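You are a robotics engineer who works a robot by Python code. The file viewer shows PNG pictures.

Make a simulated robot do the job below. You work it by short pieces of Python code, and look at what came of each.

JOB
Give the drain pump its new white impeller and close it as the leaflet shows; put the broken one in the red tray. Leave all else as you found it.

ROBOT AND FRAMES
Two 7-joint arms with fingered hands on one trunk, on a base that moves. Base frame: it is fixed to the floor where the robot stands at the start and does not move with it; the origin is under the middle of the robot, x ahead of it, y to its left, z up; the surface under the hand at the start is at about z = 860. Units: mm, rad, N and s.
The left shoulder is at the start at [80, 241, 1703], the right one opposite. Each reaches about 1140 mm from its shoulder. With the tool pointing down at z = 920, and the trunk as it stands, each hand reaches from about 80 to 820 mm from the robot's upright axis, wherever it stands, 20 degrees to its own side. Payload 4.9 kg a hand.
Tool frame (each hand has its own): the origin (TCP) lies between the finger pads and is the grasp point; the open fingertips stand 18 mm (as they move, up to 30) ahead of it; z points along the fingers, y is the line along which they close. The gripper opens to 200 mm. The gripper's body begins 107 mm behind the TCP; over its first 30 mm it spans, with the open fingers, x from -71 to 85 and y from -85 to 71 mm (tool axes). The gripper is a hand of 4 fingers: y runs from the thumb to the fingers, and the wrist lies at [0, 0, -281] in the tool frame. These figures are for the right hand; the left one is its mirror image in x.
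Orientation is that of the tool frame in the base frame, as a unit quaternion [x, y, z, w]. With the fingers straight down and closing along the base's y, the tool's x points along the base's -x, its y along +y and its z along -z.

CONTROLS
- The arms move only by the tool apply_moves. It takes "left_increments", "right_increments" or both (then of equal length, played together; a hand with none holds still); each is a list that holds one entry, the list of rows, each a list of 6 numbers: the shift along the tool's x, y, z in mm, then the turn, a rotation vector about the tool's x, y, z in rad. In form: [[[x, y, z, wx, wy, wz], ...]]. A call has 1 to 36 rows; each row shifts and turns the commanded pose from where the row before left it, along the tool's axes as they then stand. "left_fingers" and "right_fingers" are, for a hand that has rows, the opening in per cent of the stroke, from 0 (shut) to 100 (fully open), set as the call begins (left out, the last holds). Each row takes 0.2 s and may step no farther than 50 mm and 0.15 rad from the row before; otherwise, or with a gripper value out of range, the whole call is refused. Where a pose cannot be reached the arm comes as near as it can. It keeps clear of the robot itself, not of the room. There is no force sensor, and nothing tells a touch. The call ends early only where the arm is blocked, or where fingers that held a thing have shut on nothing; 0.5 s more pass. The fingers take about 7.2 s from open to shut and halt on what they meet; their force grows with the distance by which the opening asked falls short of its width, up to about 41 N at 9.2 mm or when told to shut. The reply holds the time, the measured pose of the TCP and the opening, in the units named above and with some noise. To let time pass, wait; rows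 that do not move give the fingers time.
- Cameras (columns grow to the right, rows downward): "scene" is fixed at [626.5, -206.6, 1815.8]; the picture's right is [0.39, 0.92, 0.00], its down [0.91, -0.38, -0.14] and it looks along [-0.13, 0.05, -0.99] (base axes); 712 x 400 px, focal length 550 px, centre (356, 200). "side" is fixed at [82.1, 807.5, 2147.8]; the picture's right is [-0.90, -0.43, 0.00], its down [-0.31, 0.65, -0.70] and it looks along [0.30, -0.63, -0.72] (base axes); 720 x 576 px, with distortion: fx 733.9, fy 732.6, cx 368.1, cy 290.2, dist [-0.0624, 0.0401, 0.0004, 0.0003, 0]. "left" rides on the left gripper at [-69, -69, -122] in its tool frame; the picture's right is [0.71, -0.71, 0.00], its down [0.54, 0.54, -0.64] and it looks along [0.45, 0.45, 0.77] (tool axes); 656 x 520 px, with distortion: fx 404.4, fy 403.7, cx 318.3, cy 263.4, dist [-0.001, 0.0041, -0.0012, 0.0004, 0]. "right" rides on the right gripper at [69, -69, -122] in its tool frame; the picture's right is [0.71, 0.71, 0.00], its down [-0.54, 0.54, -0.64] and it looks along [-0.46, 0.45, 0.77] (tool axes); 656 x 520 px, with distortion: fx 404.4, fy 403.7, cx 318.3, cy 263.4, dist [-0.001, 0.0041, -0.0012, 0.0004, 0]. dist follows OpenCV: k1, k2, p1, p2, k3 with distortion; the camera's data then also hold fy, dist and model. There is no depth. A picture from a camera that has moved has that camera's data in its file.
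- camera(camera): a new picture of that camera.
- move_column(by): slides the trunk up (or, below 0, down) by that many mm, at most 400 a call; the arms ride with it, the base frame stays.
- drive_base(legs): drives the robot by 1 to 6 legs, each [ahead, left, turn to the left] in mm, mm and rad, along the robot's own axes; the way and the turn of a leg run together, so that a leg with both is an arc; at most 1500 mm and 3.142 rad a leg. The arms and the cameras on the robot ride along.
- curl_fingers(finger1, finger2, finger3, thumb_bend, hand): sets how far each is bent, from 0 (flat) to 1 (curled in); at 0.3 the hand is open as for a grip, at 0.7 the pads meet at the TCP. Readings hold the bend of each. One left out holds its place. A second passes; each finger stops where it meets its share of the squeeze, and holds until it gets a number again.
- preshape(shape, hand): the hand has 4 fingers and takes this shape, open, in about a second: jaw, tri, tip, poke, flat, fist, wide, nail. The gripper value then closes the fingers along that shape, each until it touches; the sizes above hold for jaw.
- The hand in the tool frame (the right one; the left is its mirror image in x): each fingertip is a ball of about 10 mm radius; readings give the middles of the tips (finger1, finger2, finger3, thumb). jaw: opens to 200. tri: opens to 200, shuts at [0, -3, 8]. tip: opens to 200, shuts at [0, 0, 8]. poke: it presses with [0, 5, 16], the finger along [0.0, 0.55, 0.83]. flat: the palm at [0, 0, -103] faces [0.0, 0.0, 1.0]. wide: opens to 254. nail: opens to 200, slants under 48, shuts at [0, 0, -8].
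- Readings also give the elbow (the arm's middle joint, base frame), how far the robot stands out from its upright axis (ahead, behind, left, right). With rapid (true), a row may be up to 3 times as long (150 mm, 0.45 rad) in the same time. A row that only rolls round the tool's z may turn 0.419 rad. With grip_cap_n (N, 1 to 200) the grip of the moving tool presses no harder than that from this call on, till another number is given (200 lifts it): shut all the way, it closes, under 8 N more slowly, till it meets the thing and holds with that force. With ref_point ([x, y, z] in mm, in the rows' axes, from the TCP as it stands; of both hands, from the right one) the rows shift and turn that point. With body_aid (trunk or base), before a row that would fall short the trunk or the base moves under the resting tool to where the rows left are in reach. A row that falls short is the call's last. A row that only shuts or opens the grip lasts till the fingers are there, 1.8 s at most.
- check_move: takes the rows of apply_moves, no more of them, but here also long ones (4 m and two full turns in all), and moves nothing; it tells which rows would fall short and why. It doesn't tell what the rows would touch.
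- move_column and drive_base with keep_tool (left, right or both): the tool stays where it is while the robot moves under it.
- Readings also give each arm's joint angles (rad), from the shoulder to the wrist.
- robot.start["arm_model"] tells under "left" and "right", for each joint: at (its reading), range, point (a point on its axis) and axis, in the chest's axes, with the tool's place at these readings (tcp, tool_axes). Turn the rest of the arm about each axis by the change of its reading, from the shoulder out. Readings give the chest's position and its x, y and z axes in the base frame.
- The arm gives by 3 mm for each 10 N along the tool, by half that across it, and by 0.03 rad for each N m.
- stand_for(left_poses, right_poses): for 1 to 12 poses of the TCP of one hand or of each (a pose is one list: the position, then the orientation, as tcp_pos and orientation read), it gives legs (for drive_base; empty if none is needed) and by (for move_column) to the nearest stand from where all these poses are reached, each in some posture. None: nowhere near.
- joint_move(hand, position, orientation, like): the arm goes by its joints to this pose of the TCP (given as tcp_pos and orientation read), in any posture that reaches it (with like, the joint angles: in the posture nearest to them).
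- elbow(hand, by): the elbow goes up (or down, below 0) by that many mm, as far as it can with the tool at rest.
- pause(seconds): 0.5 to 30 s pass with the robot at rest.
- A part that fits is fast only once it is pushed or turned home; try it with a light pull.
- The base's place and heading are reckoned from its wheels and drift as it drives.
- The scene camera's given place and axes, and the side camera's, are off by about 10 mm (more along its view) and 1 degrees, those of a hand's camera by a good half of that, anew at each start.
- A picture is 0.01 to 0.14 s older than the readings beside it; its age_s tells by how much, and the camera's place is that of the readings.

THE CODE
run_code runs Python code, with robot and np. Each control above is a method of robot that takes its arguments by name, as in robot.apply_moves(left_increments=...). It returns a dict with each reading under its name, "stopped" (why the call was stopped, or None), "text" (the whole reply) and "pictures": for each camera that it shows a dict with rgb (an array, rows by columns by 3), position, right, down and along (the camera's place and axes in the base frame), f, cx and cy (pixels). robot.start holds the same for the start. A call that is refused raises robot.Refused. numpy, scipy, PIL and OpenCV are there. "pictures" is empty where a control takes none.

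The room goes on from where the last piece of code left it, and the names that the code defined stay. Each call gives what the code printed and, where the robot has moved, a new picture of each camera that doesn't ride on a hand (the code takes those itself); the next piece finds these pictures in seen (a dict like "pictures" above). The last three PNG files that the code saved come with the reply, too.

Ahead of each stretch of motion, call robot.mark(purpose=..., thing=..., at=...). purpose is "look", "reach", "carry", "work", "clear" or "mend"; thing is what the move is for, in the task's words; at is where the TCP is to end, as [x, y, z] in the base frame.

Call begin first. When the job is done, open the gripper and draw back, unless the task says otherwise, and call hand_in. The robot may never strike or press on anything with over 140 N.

Request:
begin()

```text
The code runs in /workdir/runs/start0.
time_s: 0.0
left_tcp_pos: [587.4, -29.5, 1148.3]
left_orientation: [0.0, 1.0, 0.0, 0.0]
left_gripper_width: 199.9
left_shape: jaw
left_bend: [0.3, 0.3, 0.3, 0.3]
left_fingertips: [[-109.3, 0.4, 7.4], [0.1, 109.8, 8.2], [109.6, -0.3, 8.5], [0.0, -109.1, 7.7]]
left_joint angles: [-0.515, 0.319, 0.031, 1.693, -0.012, -2.011, 2.053]
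left_elbow: [236.2, 153.8, 1290.8]
right_tcp_pos: [431.5, -465.8, 1069.7]
right_orientation: [0.0, 1.0, 0.001, 0.0]
right_gripper_width: 200.1
right_shape: jaw
right_bend: [0.3, 0.3, 0.3, 0.3]
right_fingertips: [[108.8, -0.6, 8.3], [-0.4, 108.7, 8.1], [-109.0, -0.1, 7.8], [-0.3, -110.1, 8.2]]
right_joint angles: [0.421, -0.07, 0.143, 1.981, 0.012, -1.909, -2.131]
right_elbow: [86.2, -250.3, 1256.6]
trunk travel left (down, up): [-721.0, 119.0]
robot x, y, heading: [0.5, 2.0, 0.0]
stands out: [708.0, 300.0, 345.0, 587.0]
chest position: [4.3, -1.3, 1703.1]
chest axes: [[1.0, 0.0, -0.0029], [0.0, 1.0, 0.0014], [0.0029, -0.0014, 1.0]]
at 0 s; pictures: scene, side
```

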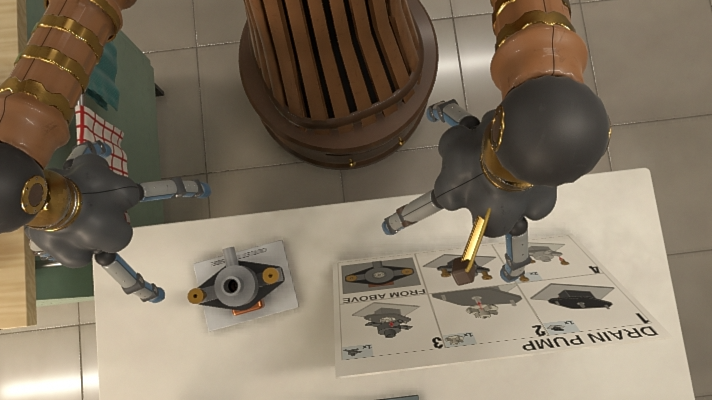

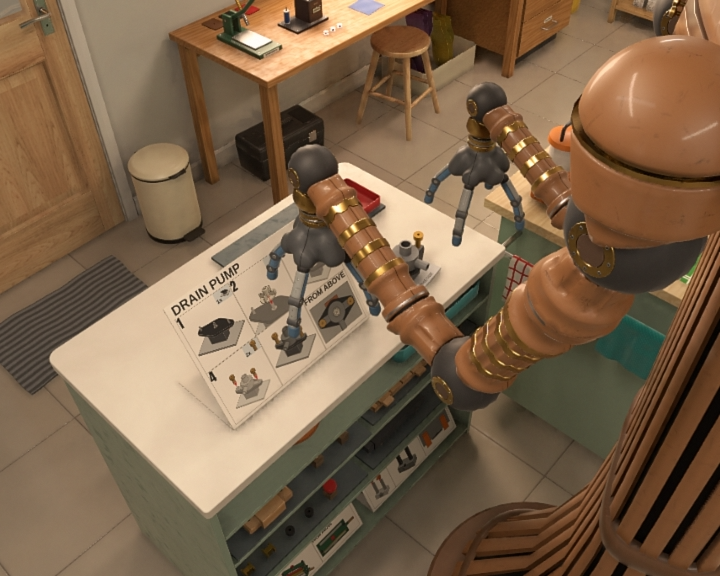

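```python
from PIL import Image
import cv2, os
print(robot.start.keys())
def save(p,name,crop=None,s=1):
    a=p['rgb'] if isinstance(p,dict) else p
    im=Image.fromarray(np.asarray(a).astype(np.uint8))
    if crop: im=im.crop(crop)
    if s!=1: im=im.resize((int(im.width*s),int(im.height*s)),Image.LANCZOS)
    im.save(name)
P0={}
for c in ['left','right','scene','side']:
    r=robot.camera(camera=c)
    P0[c]=r['pictures'][c]
    print(c,{k:v for k,v in P0[c].items() if k!='rgb'})
save(P0['left'],'l.png',s=1.6); save(P0['right'],'r.png',s=1.6)
save(P0['scene'],'s.png',crop=(320,220,680,390),s=4)
print(os.getcwd()); print(robot.start['arm_model'])
```

```text
dict_keys(['stopped', 'text', 'time_s', 'left_tcp_pos', 'left_orientation', 'left_gripper_width', 'left_shape', 'left_bend', 'left_fingertips', 'left_joint angles', 'left_elbow', 'right_tcp_pos', 'right_orientation', 'right_gripper_width', 'right_shape', 'right_bend', 'right_fingertips', 'right_joint angles', 'right_elbow', 'trunk travel left (down, up)', 'robot x, y, heading', 'stands out', 'chest position', 'chest axes', 'pictures', 'arm_model'])
left {'position': array([ 656.2,  -98.3, 1270.6]), 'right': array([-7.065e-01, -7.077e-01, -7.000e-04]), 'down': array([-0.5414,  0.5397,  0.6446]), 'along': array([-0.4559,  0.4558, -0.7644]), 'f': 404.4, 'cx': 318.3, 'cy': 263.4, 'fy': 403.7, 'dist': array([-0.001 ,  0.0041, -0.0012,  0.0004,  0.    ]), 'model': 'radial', 'age_s': 0.048}
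right {'position': array([ 363.3, -535.9, 1191.8]), 'right': array([-0.7071,  0.7072,  0.0009]), 'down': array([0.5421, 0.5413, 0.6426]), 'along': array([ 0.454 ,  0.4548, -0.7661]), 'f': 404.4, 'cx': 318.3, 'cy': 263.4, 'fy': 403.7, 'dist': array([-0.001 ,  0.0041, -0.0012,  0.0004,  0.    ]), 'model': 'radial', 'age_s': 0.038}
scene {'position': array([ 626.5, -206.6, 1815.8]), 'right': array([0.3879, 0.9217, 0.    ]), 'down': array([ 0.9125, -0.384 , -0.1414]), 'along': array([-0.1303,  0.0548, -0.99  ]), 'f': 549.5, 'cx': 356.0, 'cy': 200.0, 'age_s': 0.036}
side {'position': array([  82.1,  807.5, 2147.8]), 'right': array([-0.9027, -0.4303,  0.    ]), 'down': array([-0.3086,  0.6472, -0.697 ]), 'along': array([ 0.3   , -0.6292, -0.717 ]), 'f': 733.9, 'cx': 368.1, 'cy': 290.2, 'fy': 732.6, 'dist': array([-0.0624,  0.0401,  0.0004,  0.0003,  0.    ]), 'model': 'radial', 'age_s': 0.037}
/workdir/runs/start0
{'left': {'at': [-0.51574, 0.31922, 0.03124, 1.69332, -0.01134, -2.01062, 2.05198], 'range': [[-1.8675, 1.8675], [-1.15192, 2.16421], [-2.56563, 2.56563], [0.03491, 2.56563], [-2.86234, 2.86234], [-2.00713, 2.00713], [-3.00197, 3.00197]], 'point': [[74.7, 243.4, 110.3], [75.0, 243.3, 0.0], [112.0, 222.3, -127.2], [233.2, 155.3, -411.0], [354.4, 91.4, -391.5], [579.0, -25.9, -270.7], [579.3, -26.1, -340.7]], 'axis': [[-0.0029, 0.0014, 1.0], [-0.4931, -0.87, -0.0002], [-0.2758, 0.1561, 0.9485], [-0.4671, -0.8841, 0.0096], [-0.8, 0.418, -0.4303], [-0.4628, -0.8865, -0.0006], [-0.0047, 0.0017, 1.0]], 'slides': [False, False, False, False, False, False, False], 'tcp': [580.3, -26.4, -551.4], 'tool_axes': [[-1.0, 0.0, -0.0047], [0.0, 1.0, -0.0017], [0.0047, -0.0017, -1.0]]}, 'right': {'at': [0.41993, -0.07051, 0.14399, 1.98077, 0.01152, -1.90904, -2.13035], 'range': [[-1.8675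, 1.8675], [-1.15192, 2.16421], [-2.56563, 2.56563], [0.03491, 2.56563], [-2.86234, 2.86234], [-2.00713, 2.00713], [-3.00197, 3.00197]], 'point': [[74.7, -238.4, 111.0], [75.0, -238.6, 0.7], [66.8, -234.9, -133.2], [82.5, -248.5, -448.2], [199.4, -322.3, -442.8], [423.4, -462.7, -348.3], [423.7, -462.8, -418.3]], 'axis': [[0.0029, -0.0014, -1.0], [-0.4076, -0.9131, 0.0001], [-0.0614, 0.0273, -0.9977], [-0.5341, -0.8454, 0.0097], [0.7978, -0.5002, 0.3366], [-0.5309, -0.8475, -0.0011], [0.0049, -0.0018, -1.0]], 'slides': [False, False, False, False, False, False, False], 'tcp': [424.8, -463.2, -629.0], 'tool_axes': [[-1.0, 0.0001, -0.0049], [0.0001, 1.0, -0.0018], [0.0049, -0.0018, -1.0]]}}
at 0 s; pictures: l.png, r.png, s.png
```

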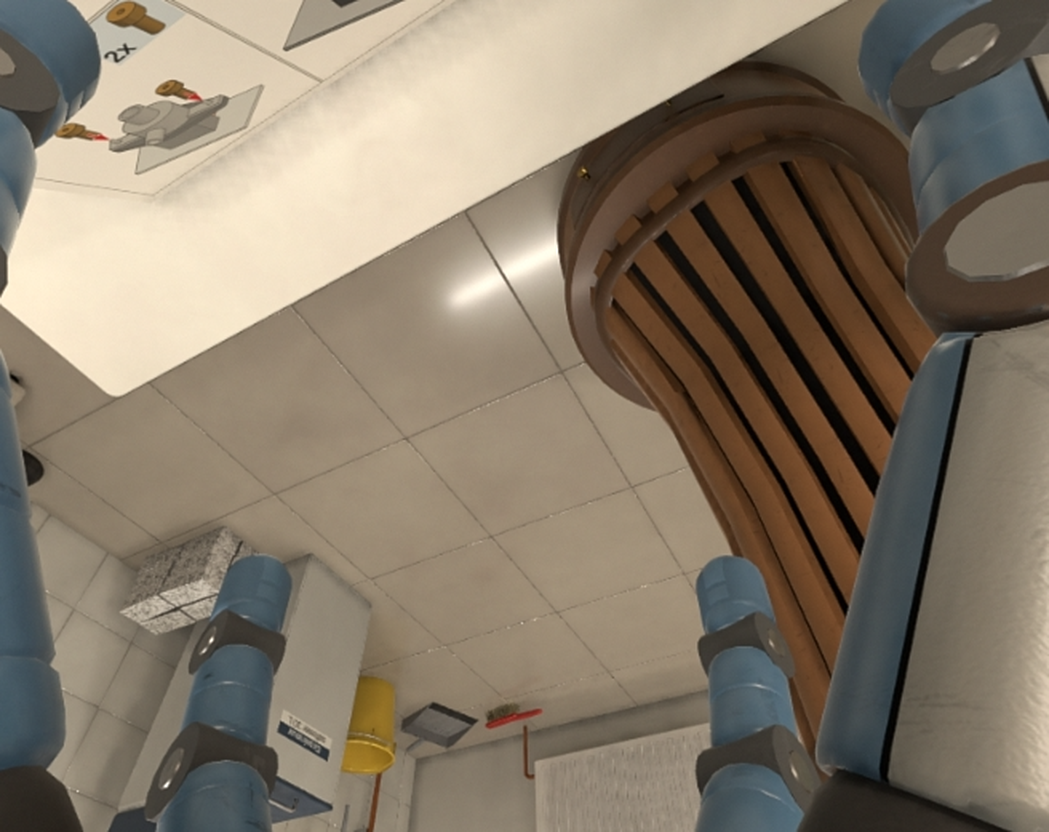

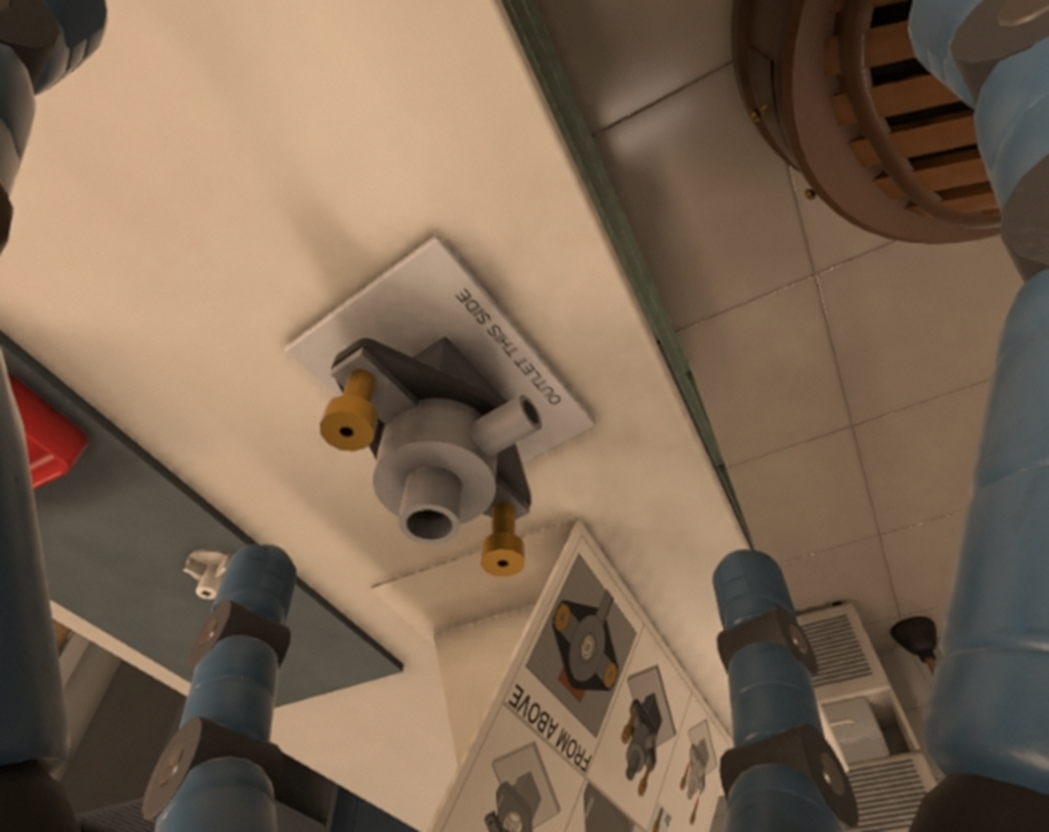

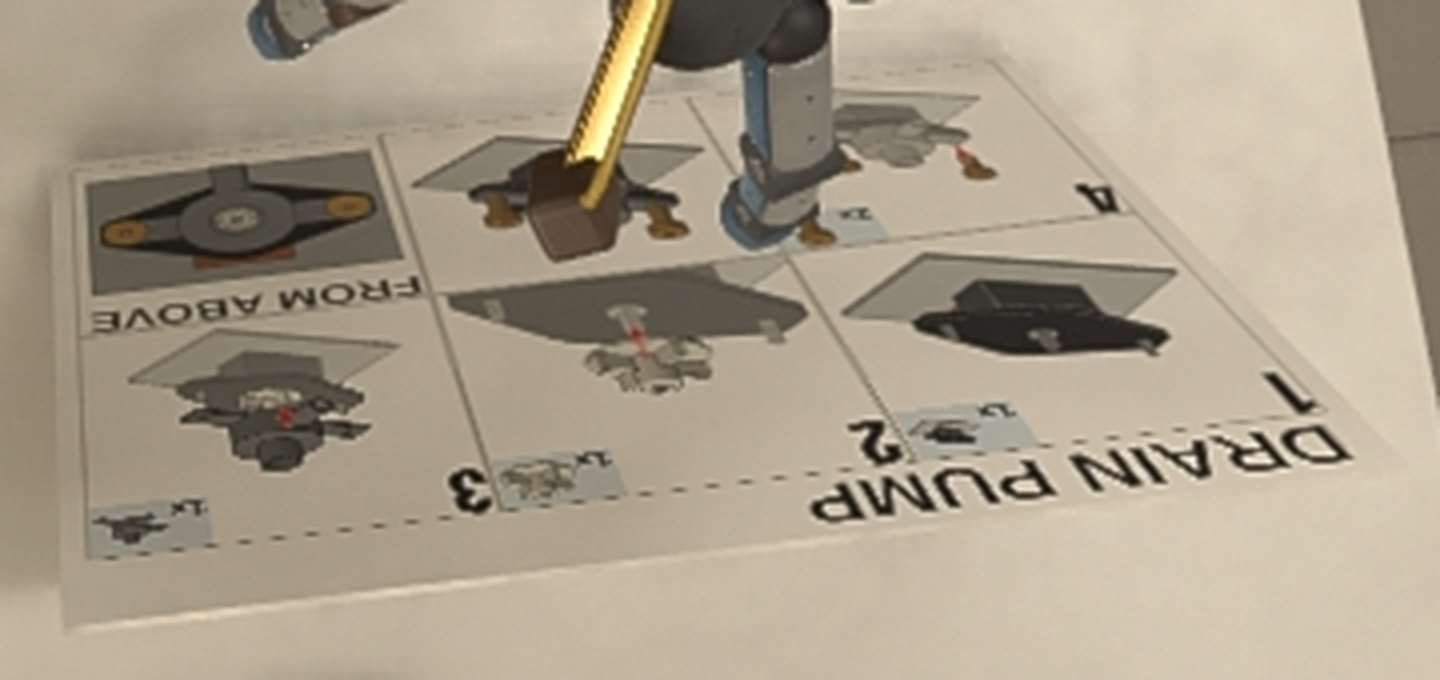

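```python
def avg(c,n=8):
    L=[robot.camera(camera=c)['pictures'][c] for i in range(n)]
    p=dict(L[0]); p['rgb']=np.mean([l['rgb'].astype(float) for l in L],0)
    for k in ['position','right','down','along']:
        p[k]=np.mean([l[k] for l in L],0)
    return p
for c in ['left','right','scene','side']: P0[c]=avg(c)
save(P0['side'],'a.png',crop=(150,240,390,440),s=5)
save(P0['right'],'b.png',crop=(160,130,400,380),s=4)
save(P0['scene'],'c.png',crop=(170,220,320,350),s=7)
print(robot.camera(camera='scene')['time_s'])
```

```text
Traceback (most recent call last):
  File "code2", line 12, in <module>
    print(robot.camera(camera='scene')['time_s'])
          ~~~~~~~~~~~~~~~~~~~~~~~~~~~~^^^^^^^^^^
KeyError: 'time_s'
at 0 s; pictures: a.png, b.png, c.png
```

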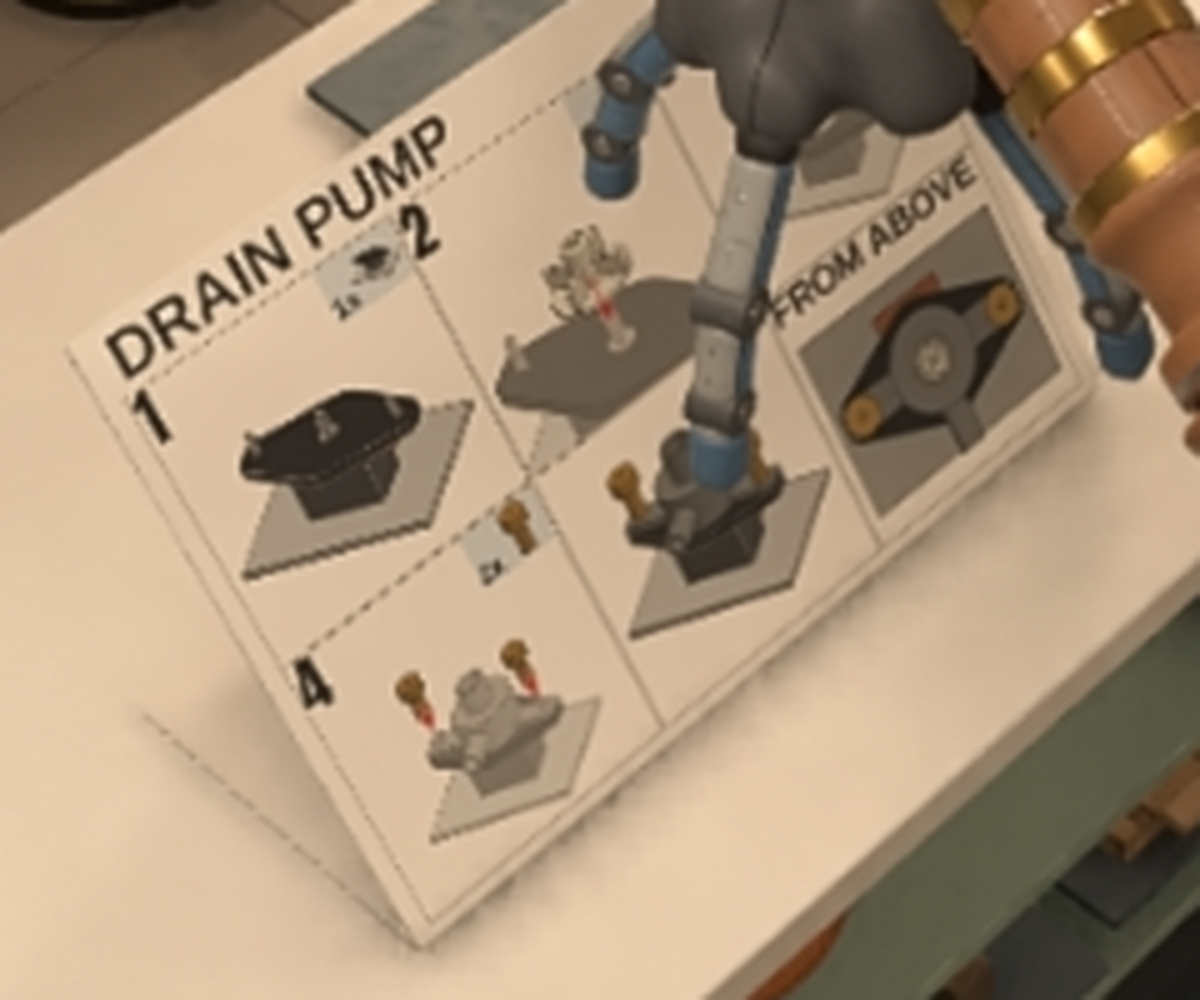

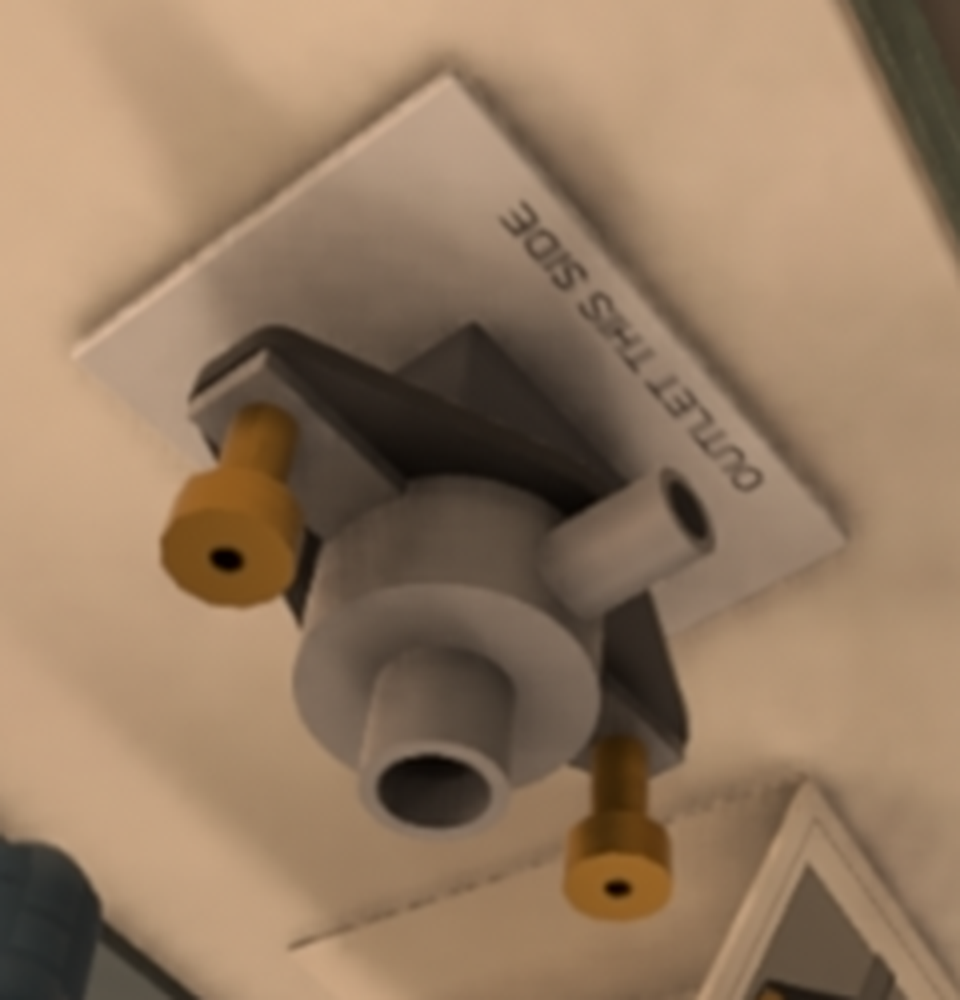

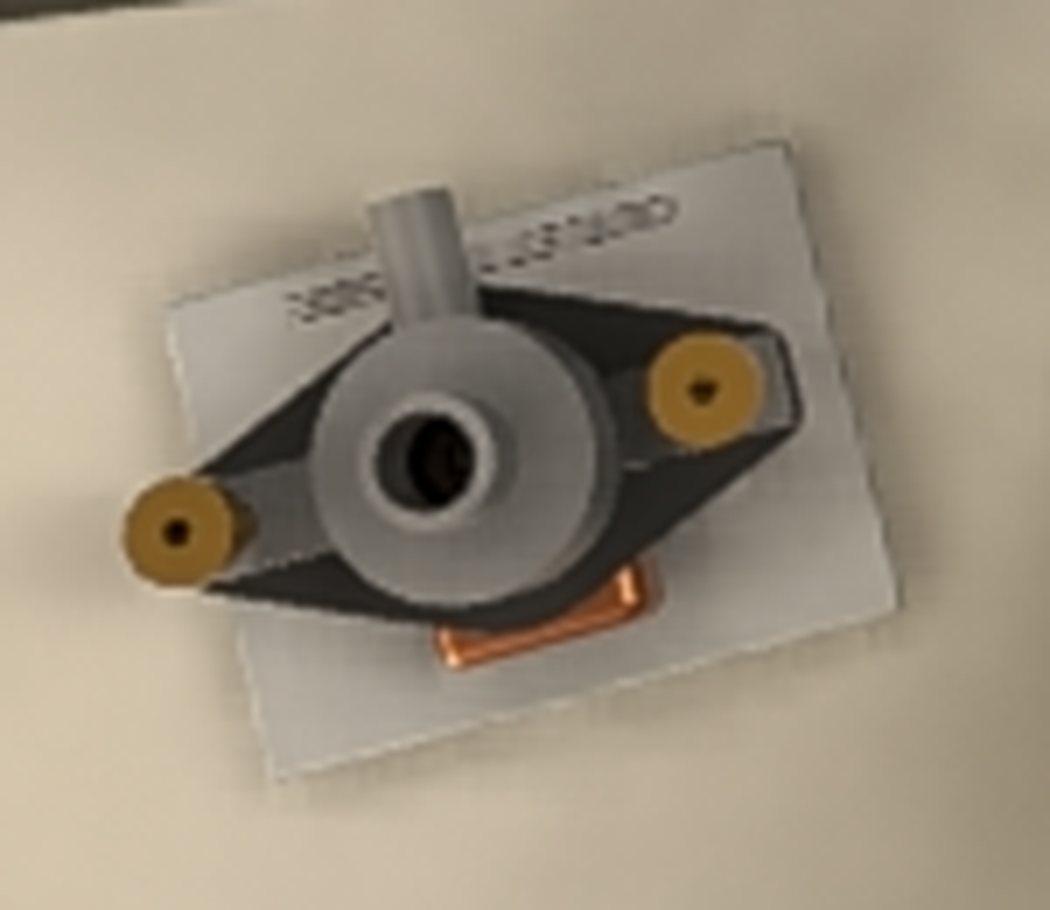

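```python
from scipy.spatial.transform import Rotation as Rot
np.set_printoptions(precision=2,suppress=True,linewidth=150)
def KD(p):
    K=np.array([[p['f'],0,p['cx']],[0,p.get('fy',p['f']),p['cy']],[0,0,1.]])
    return K,np.array(p.get('dist',np.zeros(5)),float)
def RC(p): 
    M=np.array([p['right'],p['down'],p['along']],float).T
    u,s,vt=np.linalg.svd(M); return u@vt
def ray(p,uv):
    K,D=KD(p)
    n=cv2.undistortPoints(np.array([[uv]],float),K,D)[0,0]
    d=RC(p)@np.array([n[0],n[1],1]); return np.array(p['position'],float),d/np.linalg.norm(d)
def onz(p,uv,z):
    o,d=ray(p,uv); return o+d*(z-o[2])/d[2]
def proj(p,X):
    K,D=KD(p); X=np.atleast_2d(np.array(X,float))
    Y=(X-np.array(p['position']))@RC(p)
    return cv2.projectPoints(Y,np.zeros(3),np.zeros(3),K,D)[0][:,0]
def tri(*obs):
    A=np.zeros((3,3));b=np.zeros(3);R=[]
    for p,uv in obs:
        o,d=ray(p,uv);M=np.eye(3)-np.outer(d,d);A+=M;b+=M@o;R.append((o,M))
    X=np.linalg.solve(A,b); return X,[round(float(np.linalg.norm(M@(X-o))),1) for o,M in R]
def cp(x,y,x0,y0,s): return (x0+x/s-0.5,y0+y/s-0.5)
S=lambda x,y:(P0['scene'],cp(x,y,170,220,7))
Rr=lambda x,y:(P0['right'],cp(x,y,160,130,4))
print('nutA',tri(S(177,531),Rr(226,558)))
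print('nutB',tri(S(703,390),Rr(617,887)))
print('inlet',tri(S(425,462),Rr(434,791)))
print('plate1',tri(S(167,305),Rr(450,72)))
print('plate2',tri(S(785,143),Rr(847,540)))
print('plate3',tri(S(272,780),Rr(73,352)))
print('plate4',onz(*S(897,605),863))
save(P0['left'],'a.png',crop=(20,0,220,130),s=6)
save(P0['right'],'b.png',crop=(0,180,270,470),s=4)
save(P0['side'],'c.png',crop=(290,150,520,330),s=5)
```

```text
nutA (array([ 556.04, -447.16,  961.13]), [3.3, 3.3])
nutB (array([ 572.56, -328.43,  963.68]), [2.7, 2.7])
inlet (array([ 564.32, -387.7 ,  976.85]), [2.7, 2.7])
plate1 (array([ 494.53, -457.64,  858.85]), [2.4, 2.4])
plate2 (array([ 517.08, -300.46,  865.33]), [1.6, 1.6])
plate3 (array([ 612.27, -474.94,  861.26]), [3.6, 3.6])
plate4 [ 630.62 -316.27  863.  ]
at 0 s; pictures: a.png, b.png, c.png
```

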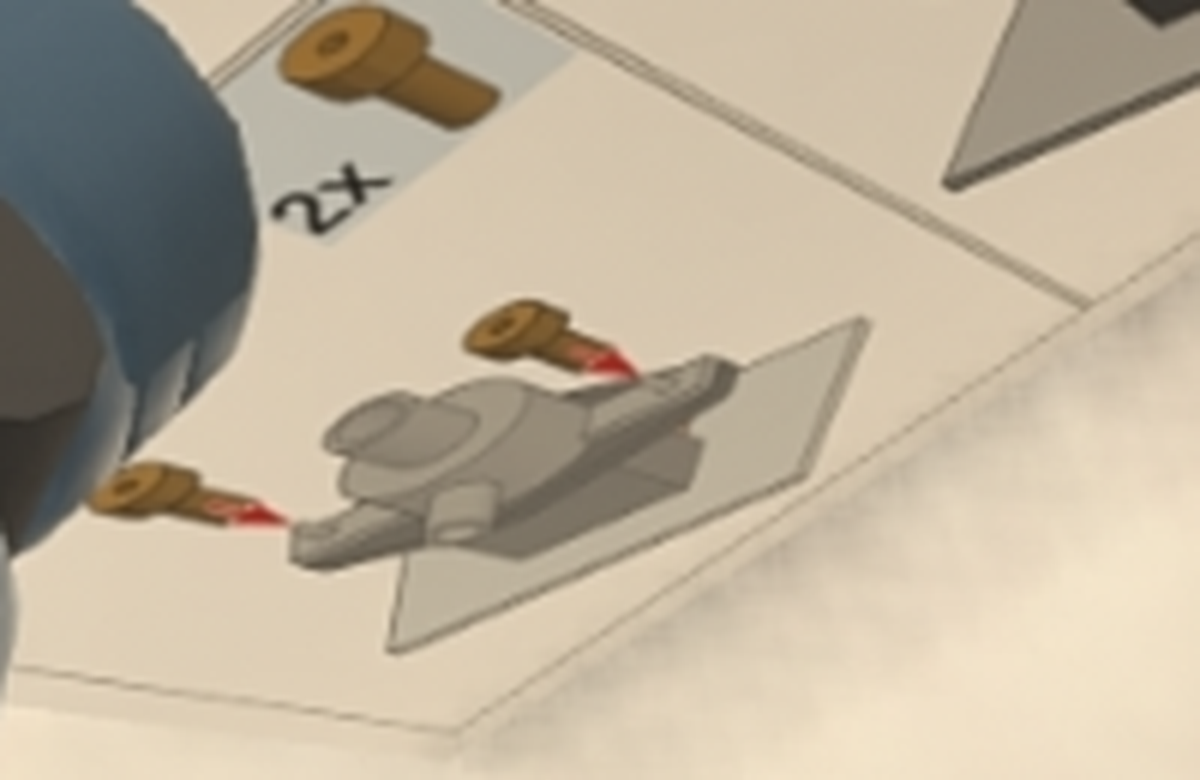

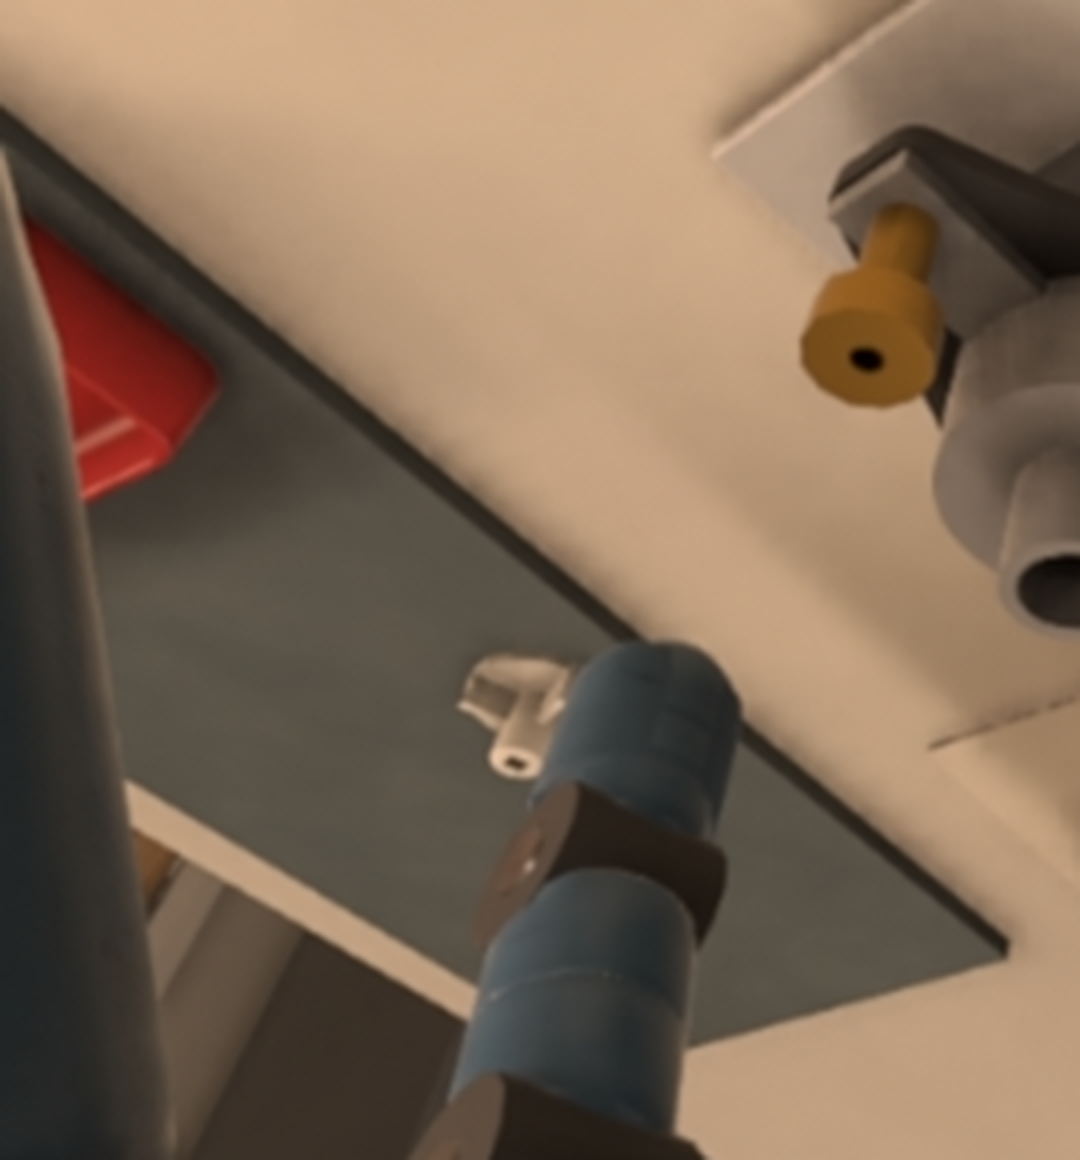

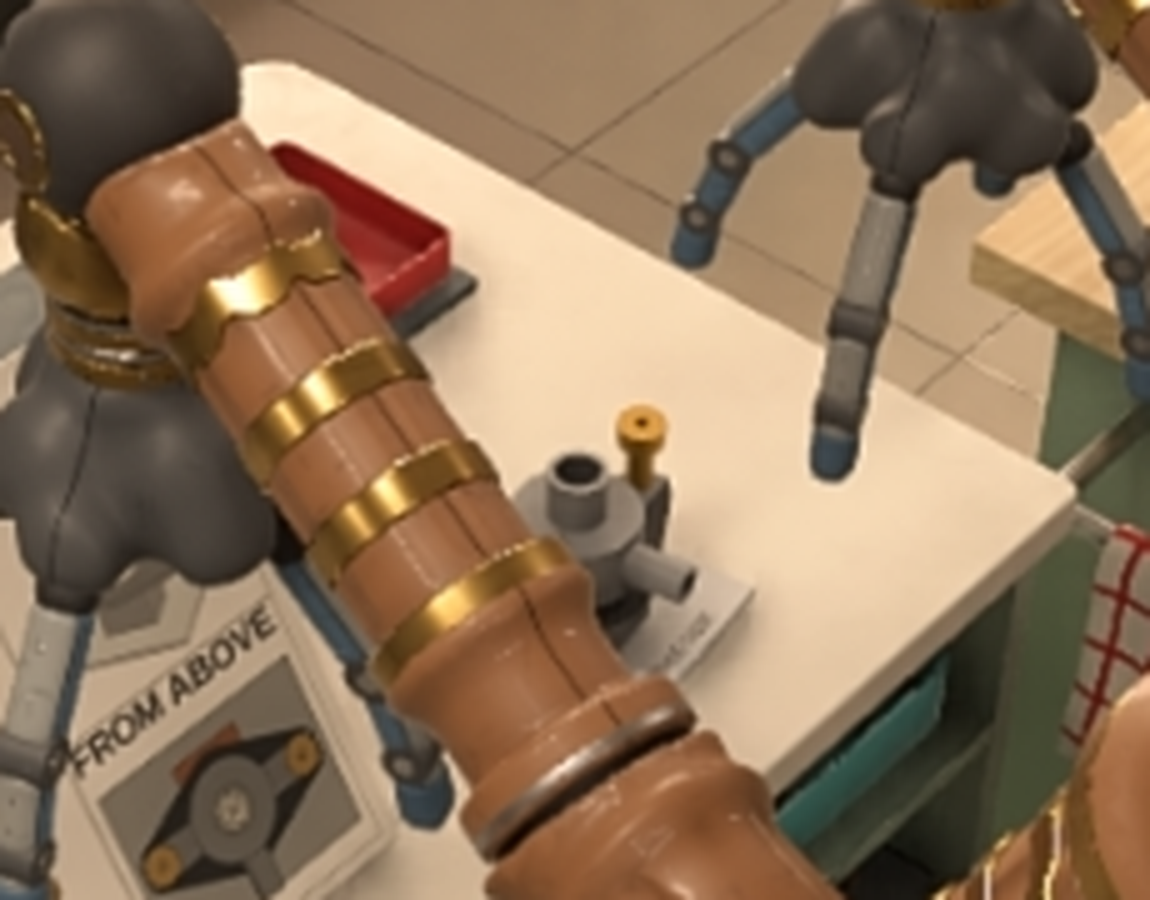

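```python
R2=lambda x,y:(P0['right'],cp(x,y,0,180,4))
Sd=lambda x,y:(P0['side'],cp(x,y,290,150,5))
Sd2=lambda x,y:(P0['side'],cp(x,y,150,240,5))
print('nutA',tri(S(177,531),Rr(226,558),Sd(642,423)),tri(Rr(226,558),Sd(642,423)))
print('inlet',tri(S(425,462),Rr(434,791),Sd(577,467)))
print('mat corner near-left',onz(*R2(1008,945),860),onz(P0['scene'],(419,395),864))
print('mat edge',onz(*R2(0,105),860),'far',onz(*R2(130,780),864),onz(*R2(470,985),864))
print('imp base',onz(*R2(525,685),866),'top',onz(*R2(515,762),890),onz(*R2(515,762),895))
print('tray corner',onz(*R2(215,380),864),onz(*R2(168,455),890))
print('side: mat corner',onz(*Sd(477,285),862),onz(*Sd2(306,93),862),'tray',onz(*Sd(447,232),890),onz(*Sd(285,143),890),'table',onz(*Sd(1075,485),860),onz(*Sd(275,58),860), 'plate',onz(*Sd(754,590),863))
print('table scene',onz(P0['scene'],(92,235),860),onz(P0['scene'],(98,399),860),onz(P0['scene'],(650,168),860))
print('leaflet bottom corners',onz(P0['scene'],(333,262),860),onz(P0['scene'],(570,233),860),onz(*Rr(808,778),860))
print('leaflet top',tri((P0['scene'],(671,338)),Sd2(65,342)))
print('leaflet top2',[onz(P0['scene'],(336,378),z) for z in (1040,1060,1080)])
print('foot',onz(*Rr(290,947),860))
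# sizes
for nm,a,b,z in [('nutA',(161,556),(296,556),962),('nutB',(564,885),(671,885),962),('inlet',(360,790),(510,790),977),('bore',(377,790),(492,790),977),('drum',(293,690),(600,690),955),('stem',(226,445),(296,455),938)]:
    print(nm,np.linalg.norm(onz(*Rr(*a),z)-onz(*Rr(*b),z)))
for z in range(905,985,5): print(z,(proj(P0['right'],[[*onz(*Rr(226,558),962)[:2],z],[*onz(*Rr(434,791),977)[:2],z]])+0.5-[160,130]).ravel()*4)
```

```text
nutA (array([ 552.32, -448.87,  966.24]), [6.1, 3.1, 4.8]) (array([ 550.02, -452.25,  968.44]), [1.7, 1.7])
inlet (array([ 561.07, -390.05,  981.52]), [5.6, 2.7, 4.4])
mat corner near-left [ 855.21 -191.97  860.  ] [ 844.25 -184.43  864.  ]
mat edge [ 724.56 -605.2   860.  ] far [ 977.67 -478.47  864.  ] [1025.32 -328.86  864.  ]
imp base [ 830.76 -409.18  866.  ] top [ 833.95 -401.62  890.  ] [ 826.16 -403.84  895.  ]
tray corner [ 771.73 -533.14  864.  ] [ 774.18 -531.32  890.  ]
side: mat corner [ 716.77 -631.17  862.  ] [1033.26 -251.07  862.  ] tray [ 736.75 -634.32  890.  ] [ 852.8  -667.85  890.  ] table [ 368.67 -618.99  860.  ] [ 913.78 -774.59  860.  ] plate [ 489.81 -470.33  863.  ]
table scene [ 379.12 -601.24  860.  ] [ 643.04 -681.22  860.  ] [649.95 348.66 860.  ]
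leaflet bottom corners [ 585.08 -232.33  860.  ] [698.82 167.42 860.  ] [ 591.21 -232.75  860.  ]
leaflet top (array([ 843.25,  121.45, 1125.16]), [0.4, 0.4])
leaflet top2 [array([ 739.71, -283.83, 1040.  ]), array([ 736.79, -281.84, 1060.  ]), array([ 733.87, -279.85, 1080.  ])]
foot [ 772.76 -292.5   860.  ]
nutA 25.309834376243693
nutB 24.257803295332064
inlet 29.97464806135575
bore 22.980546398574454
drum 63.79818470612512
stem 13.585187185363933
905 [277.16 384.75 462.99 556.46]
910 [273.19 398.19 461.25 570.52]
915 [269.13 411.93 459.48 584.88]
920 [264.98 425.99 457.66 599.53]
925 [260.74 440.36 455.81 614.49]
930 [256.39 455.08 453.93 629.76]
935 [251.95 470.13 452.   645.37]
940 [247.39 485.55 450.03 661.31]
945 [242.73 501.34 448.01 677.61]
950 [237.95 517.52 445.95 694.26]
955 [233.06 534.09 443.85 711.29]
960 [228.04 551.08 441.7  728.71]
965 [222.9  568.51 439.5  746.53]
970 [217.62 586.37 437.24 764.76]
975 [212.21 604.71 434.94 783.41]
980 [206.65 623.53 432.58 802.52]
at 0 s; pictures: none, as the robot has not moved
```

```python
Rdown=Rot.from_quat([0,1,0,0])
def Ry(yaw): return Rot.from_euler('z',yaw)*Rdown
def pose(p,yaw): return [float(v) for v in p]+[float(v) for v in Ry(yaw).as_quat()]
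pts=[(556,-447,960),(572,-328,960),(572,-328,1040),(830,-405,895),(830,-405,980),(800,-590,900),(800,-590,980),(480,-545,900),(480,-545,1010),(680,-540,920)]
r=robot.stand_for(right_poses=[pose(p,0) for p in pts]); print(r['text'])
AM=robot.start['arm_model']
def fk(h,q):
    m=AM[h];Rm=np.eye(3);t=np.zeros(3);P=[]
    for i in range(7):
        a=np.array(m['axis'][i]);a/=np.linalg.norm(a);p=np.array(m['point'][i])
        P.append(Rm@p+t)
        Ri=Rot.from_rotvec(a*(q[i]-m['at'][i])).as_matrix()
        t=t+Rm@(p-Ri@p);Rm=Rm@Ri
    return Rm@np.array(m['tcp'])+t,Rm@np.array(m['tool_axes']).T,P
from scipy.optimize import least_squares
def ik(h,p,R,q0,chest,head=0):
    Rc=Rot.from_euler('z',head).as_matrix()
    p=Rc.T@(np.array(p)-chest);Rm=Rc.T@R.as_matrix()
    lo,hi=np.array(AM[h]['range']).T.copy(); lo[6]=-9;hi[6]=9
    def f(q):
        a,b,_=fk(h,q);return np.r_[a-p,300*Rot.from_matrix(b@Rm.T).as_rotvec(),1*(q-q0)]
    s=least_squares(f,np.clip(q0,lo+1e-3,hi-1e-3),bounds=(lo,hi));return s.x,np.linalg.norm(s.fun[:6])
q0=np.array(AM['right']['at'])
for ch in [(4,0,1450),(100,-30,1550),(150,-50,1600),(160,-60,1703),(130,-80,1600)]:
    print(ch)
    for p in pts:
        q,e=ik('right',p,Ry(0),q0,np.array(ch));print('  ',p,q,round(e,1))
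save(P0['scene'],'a.png',s=2)
save(P0['side'],'b.png',s=2)
print(onz(P0['scene'],(155,90),0),onz(P0['scene'],(165,220),0),onz(P0['scene'],(25,60),900),onz(P0['scene'],(28,325),900))
```

```text
legs: [[150.0, -75.0, 0.0]]
by: -200.0
(4, 0, 1450)
   (556, -447, 960) [-0.56  0.63  1.31  1.92 -0.68 -2.01 -2.59] 0.0
   (572, -328, 960) [ 1.21  0.63 -1.38  1.98  0.7  -2.01 -1.11] 0.0
   (572, -328, 1040) [ 1.17  0.87 -1.39  2.05  0.97 -2.01 -0.89] 0.0
   (830, -405, 895) [ 0.19  0.81  0.08  0.86 -0.06 -1.67 -1.81] 0.0
   (830, -405, 980) [ 0.18  0.84  0.08  1.01 -0.06 -1.86 -1.82] 0.0
   (800, -590, 900) [ 0.43  0.96  0.08  0.6  -0.07 -1.56 -2.05] 0.0
   (800, -590, 980) [ 0.42  0.95  0.08  0.8  -0.07 -1.75 -2.05] 0.0
   (480, -545, 900) [-0.31  0.38  1.19  1.89 -0.39 -2.01 -2.59] 0.0
   (480, -545, 1010) [-0.35  0.78  1.39  2.02 -0.88 -2.01 -3.  ] 0.0
   (680, -540, 920) [ 0.4   0.56  0.1   1.38 -0.05 -1.93 -2.07] 0.0
(100, -30, 1550)
   (556, -447, 960) [ 0.35 -0.03  0.09  2.04  0.   -2.01 -2.01] 0.8
   (572, -328, 960) [ 1.   -0.11 -0.79  2.08 -0.08 -2.01 -1.81] 0.4
   (572, -328, 1040) [ 1.87 -0.56 -1.39  2.22 -0.62 -2.01 -2.38] 6.4
   (830, -405, 895) [ 0.17  0.51  0.06  1.15 -0.03 -1.66 -1.8 ] 0.0
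   (830, -405, 980) [ 0.16  0.53  0.06  1.33 -0.03 -1.85 -1.8 ] 0.0
   (800, -590, 900) [ 0.42  0.6   0.1   1.   -0.06 -1.61 -2.08] 0.0
   (800, -590, 980) [ 0.42  0.61  0.1   1.18 -0.06 -1.8  -2.08] 0.0
   (480, -545, 900) [ 0.49 -0.09  0.23  1.95  0.02 -1.86 -2.28] 0.0
   (480, -545, 1010) [-0.98 -0.47  1.41  2.14  0.52 -2.01 -1.75] 0.0
   (680, -540, 920) [ 0.4   0.28  0.12  1.55 -0.03 -1.84 -2.09] 0.0
(150, -50, 1600)
   (556, -447, 960) [ 0.38 -0.18  0.06  2.06  0.01 -1.88 -2.  ] 0.0
   (572, -328, 960) [ 0.28 -0.22 -0.14  2.1  -0.03 -1.88 -1.72] 0.0
   (572, -328, 1040) [ 1.41 -0.4  -1.04  2.25 -0.38 -2.01 -2.15] 0.0
   (830, -405, 895) [ 0.16  0.37  0.05  1.24 -0.02 -1.61 -1.77] 0.0
   (830, -405, 980) [ 0.16  0.38  0.04  1.43 -0.02 -1.81 -1.77] 0.0
   (800, -590, 900) [ 0.42  0.46  0.11  1.12 -0.05 -1.58 -2.09] 0.0
   (800, -590, 980) [ 0.41  0.46  0.11  1.31 -0.05 -1.77 -2.09] 0.0
   (480, -545, 900) [ 0.48 -0.22  0.25  1.94  0.05 -1.73 -2.29] 0.0
   (480, -545, 1010) [ 0.35 -0.18  0.39  2.17  0.07 -2.01 -2.27] 0.1
   (680, -540, 920) [ 0.4   0.14  0.12  1.61 -0.02 -1.76 -2.09] 0.0
(160, -60, 1703)
   (556, -447, 960) [ 0.38 -0.23  0.04  1.86  0.01 -1.63 -1.99] 0.0
   (572, -328, 960) [ 0.29 -0.27 -0.16  1.88 -0.04 -1.62 -1.72] 0.0
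   (572, -328, 1040) [ 0.28 -0.26 -0.16  2.07 -0.04 -1.82 -1.71] 0.0
   (830, -405, 895) [ 0.14  0.39  0.05  0.95 -0.02 -1.35 -1.76] 0.0
   (830, -405, 980) [ 0.15  0.34  0.04  1.24 -0.01 -1.58 -1.76] 0.0
   (800, -590, 900) [ 0.42  0.49  0.11  0.81 -0.05 -1.3  -2.07] 0.0
   (800, -590, 980) [ 0.41  0.43  0.11  1.11 -0.05 -1.54 -2.08] 0.0
   (480, -545, 900) [ 0.47 -0.24  0.24  1.71  0.06 -1.48 -2.28] 0.0
   (480, -545, 1010) [ 0.48 -0.25  0.24  1.99  0.06 -1.74 -2.28] 0.0
   (680, -540, 920) [ 0.39  0.12  0.12  1.39 -0.01 -1.51 -2.08] 0.0
(130, -80, 1600)
   (556, -447, 960) [ 0.34 -0.17  0.01  2.05  0.   -1.88 -1.92] 0.0
   (572, -328, 960) [ 0.23 -0.18 -0.18  2.06 -0.03 -1.88 -1.64] 0.0
   (572, -328, 1040) [ 1.42 -0.39 -1.13  2.21 -0.39 -2.01 -2.06] 0.0
   (830, -405, 895) [ 0.11  0.41  0.04  1.18 -0.02 -1.59 -1.72] 0.0
   (830, -405, 980) [ 0.11  0.41  0.04  1.38 -0.02 -1.8  -1.72] 0.0
   (800, -590, 900) [ 0.37  0.47  0.1   1.1  -0.04 -1.57 -2.03] 0.0
   (800, -590, 980) [ 0.36  0.47  0.1   1.29 -0.04 -1.76 -2.03] 0.0
   (480, -545, 900) [ 0.45 -0.23  0.19  1.95  0.04 -1.73 -2.2 ] 0.0
   (480, -545, 1010) [ 0.35 -0.18  0.3   2.18  0.06 -2.01 -2.19] 0.1
   (680, -540, 920) [ 0.35  0.15  0.1   1.6  -0.01 -1.76 -2.02] 0.0
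[-232.35 -594.55    0.  ] [ 203.3  -716.67    0.  ] [  53.91 -593.06  900.  ] [ 488.27 -728.7   900.  ]
at 0 s; pictures: scene, side, a.png, b.png
```

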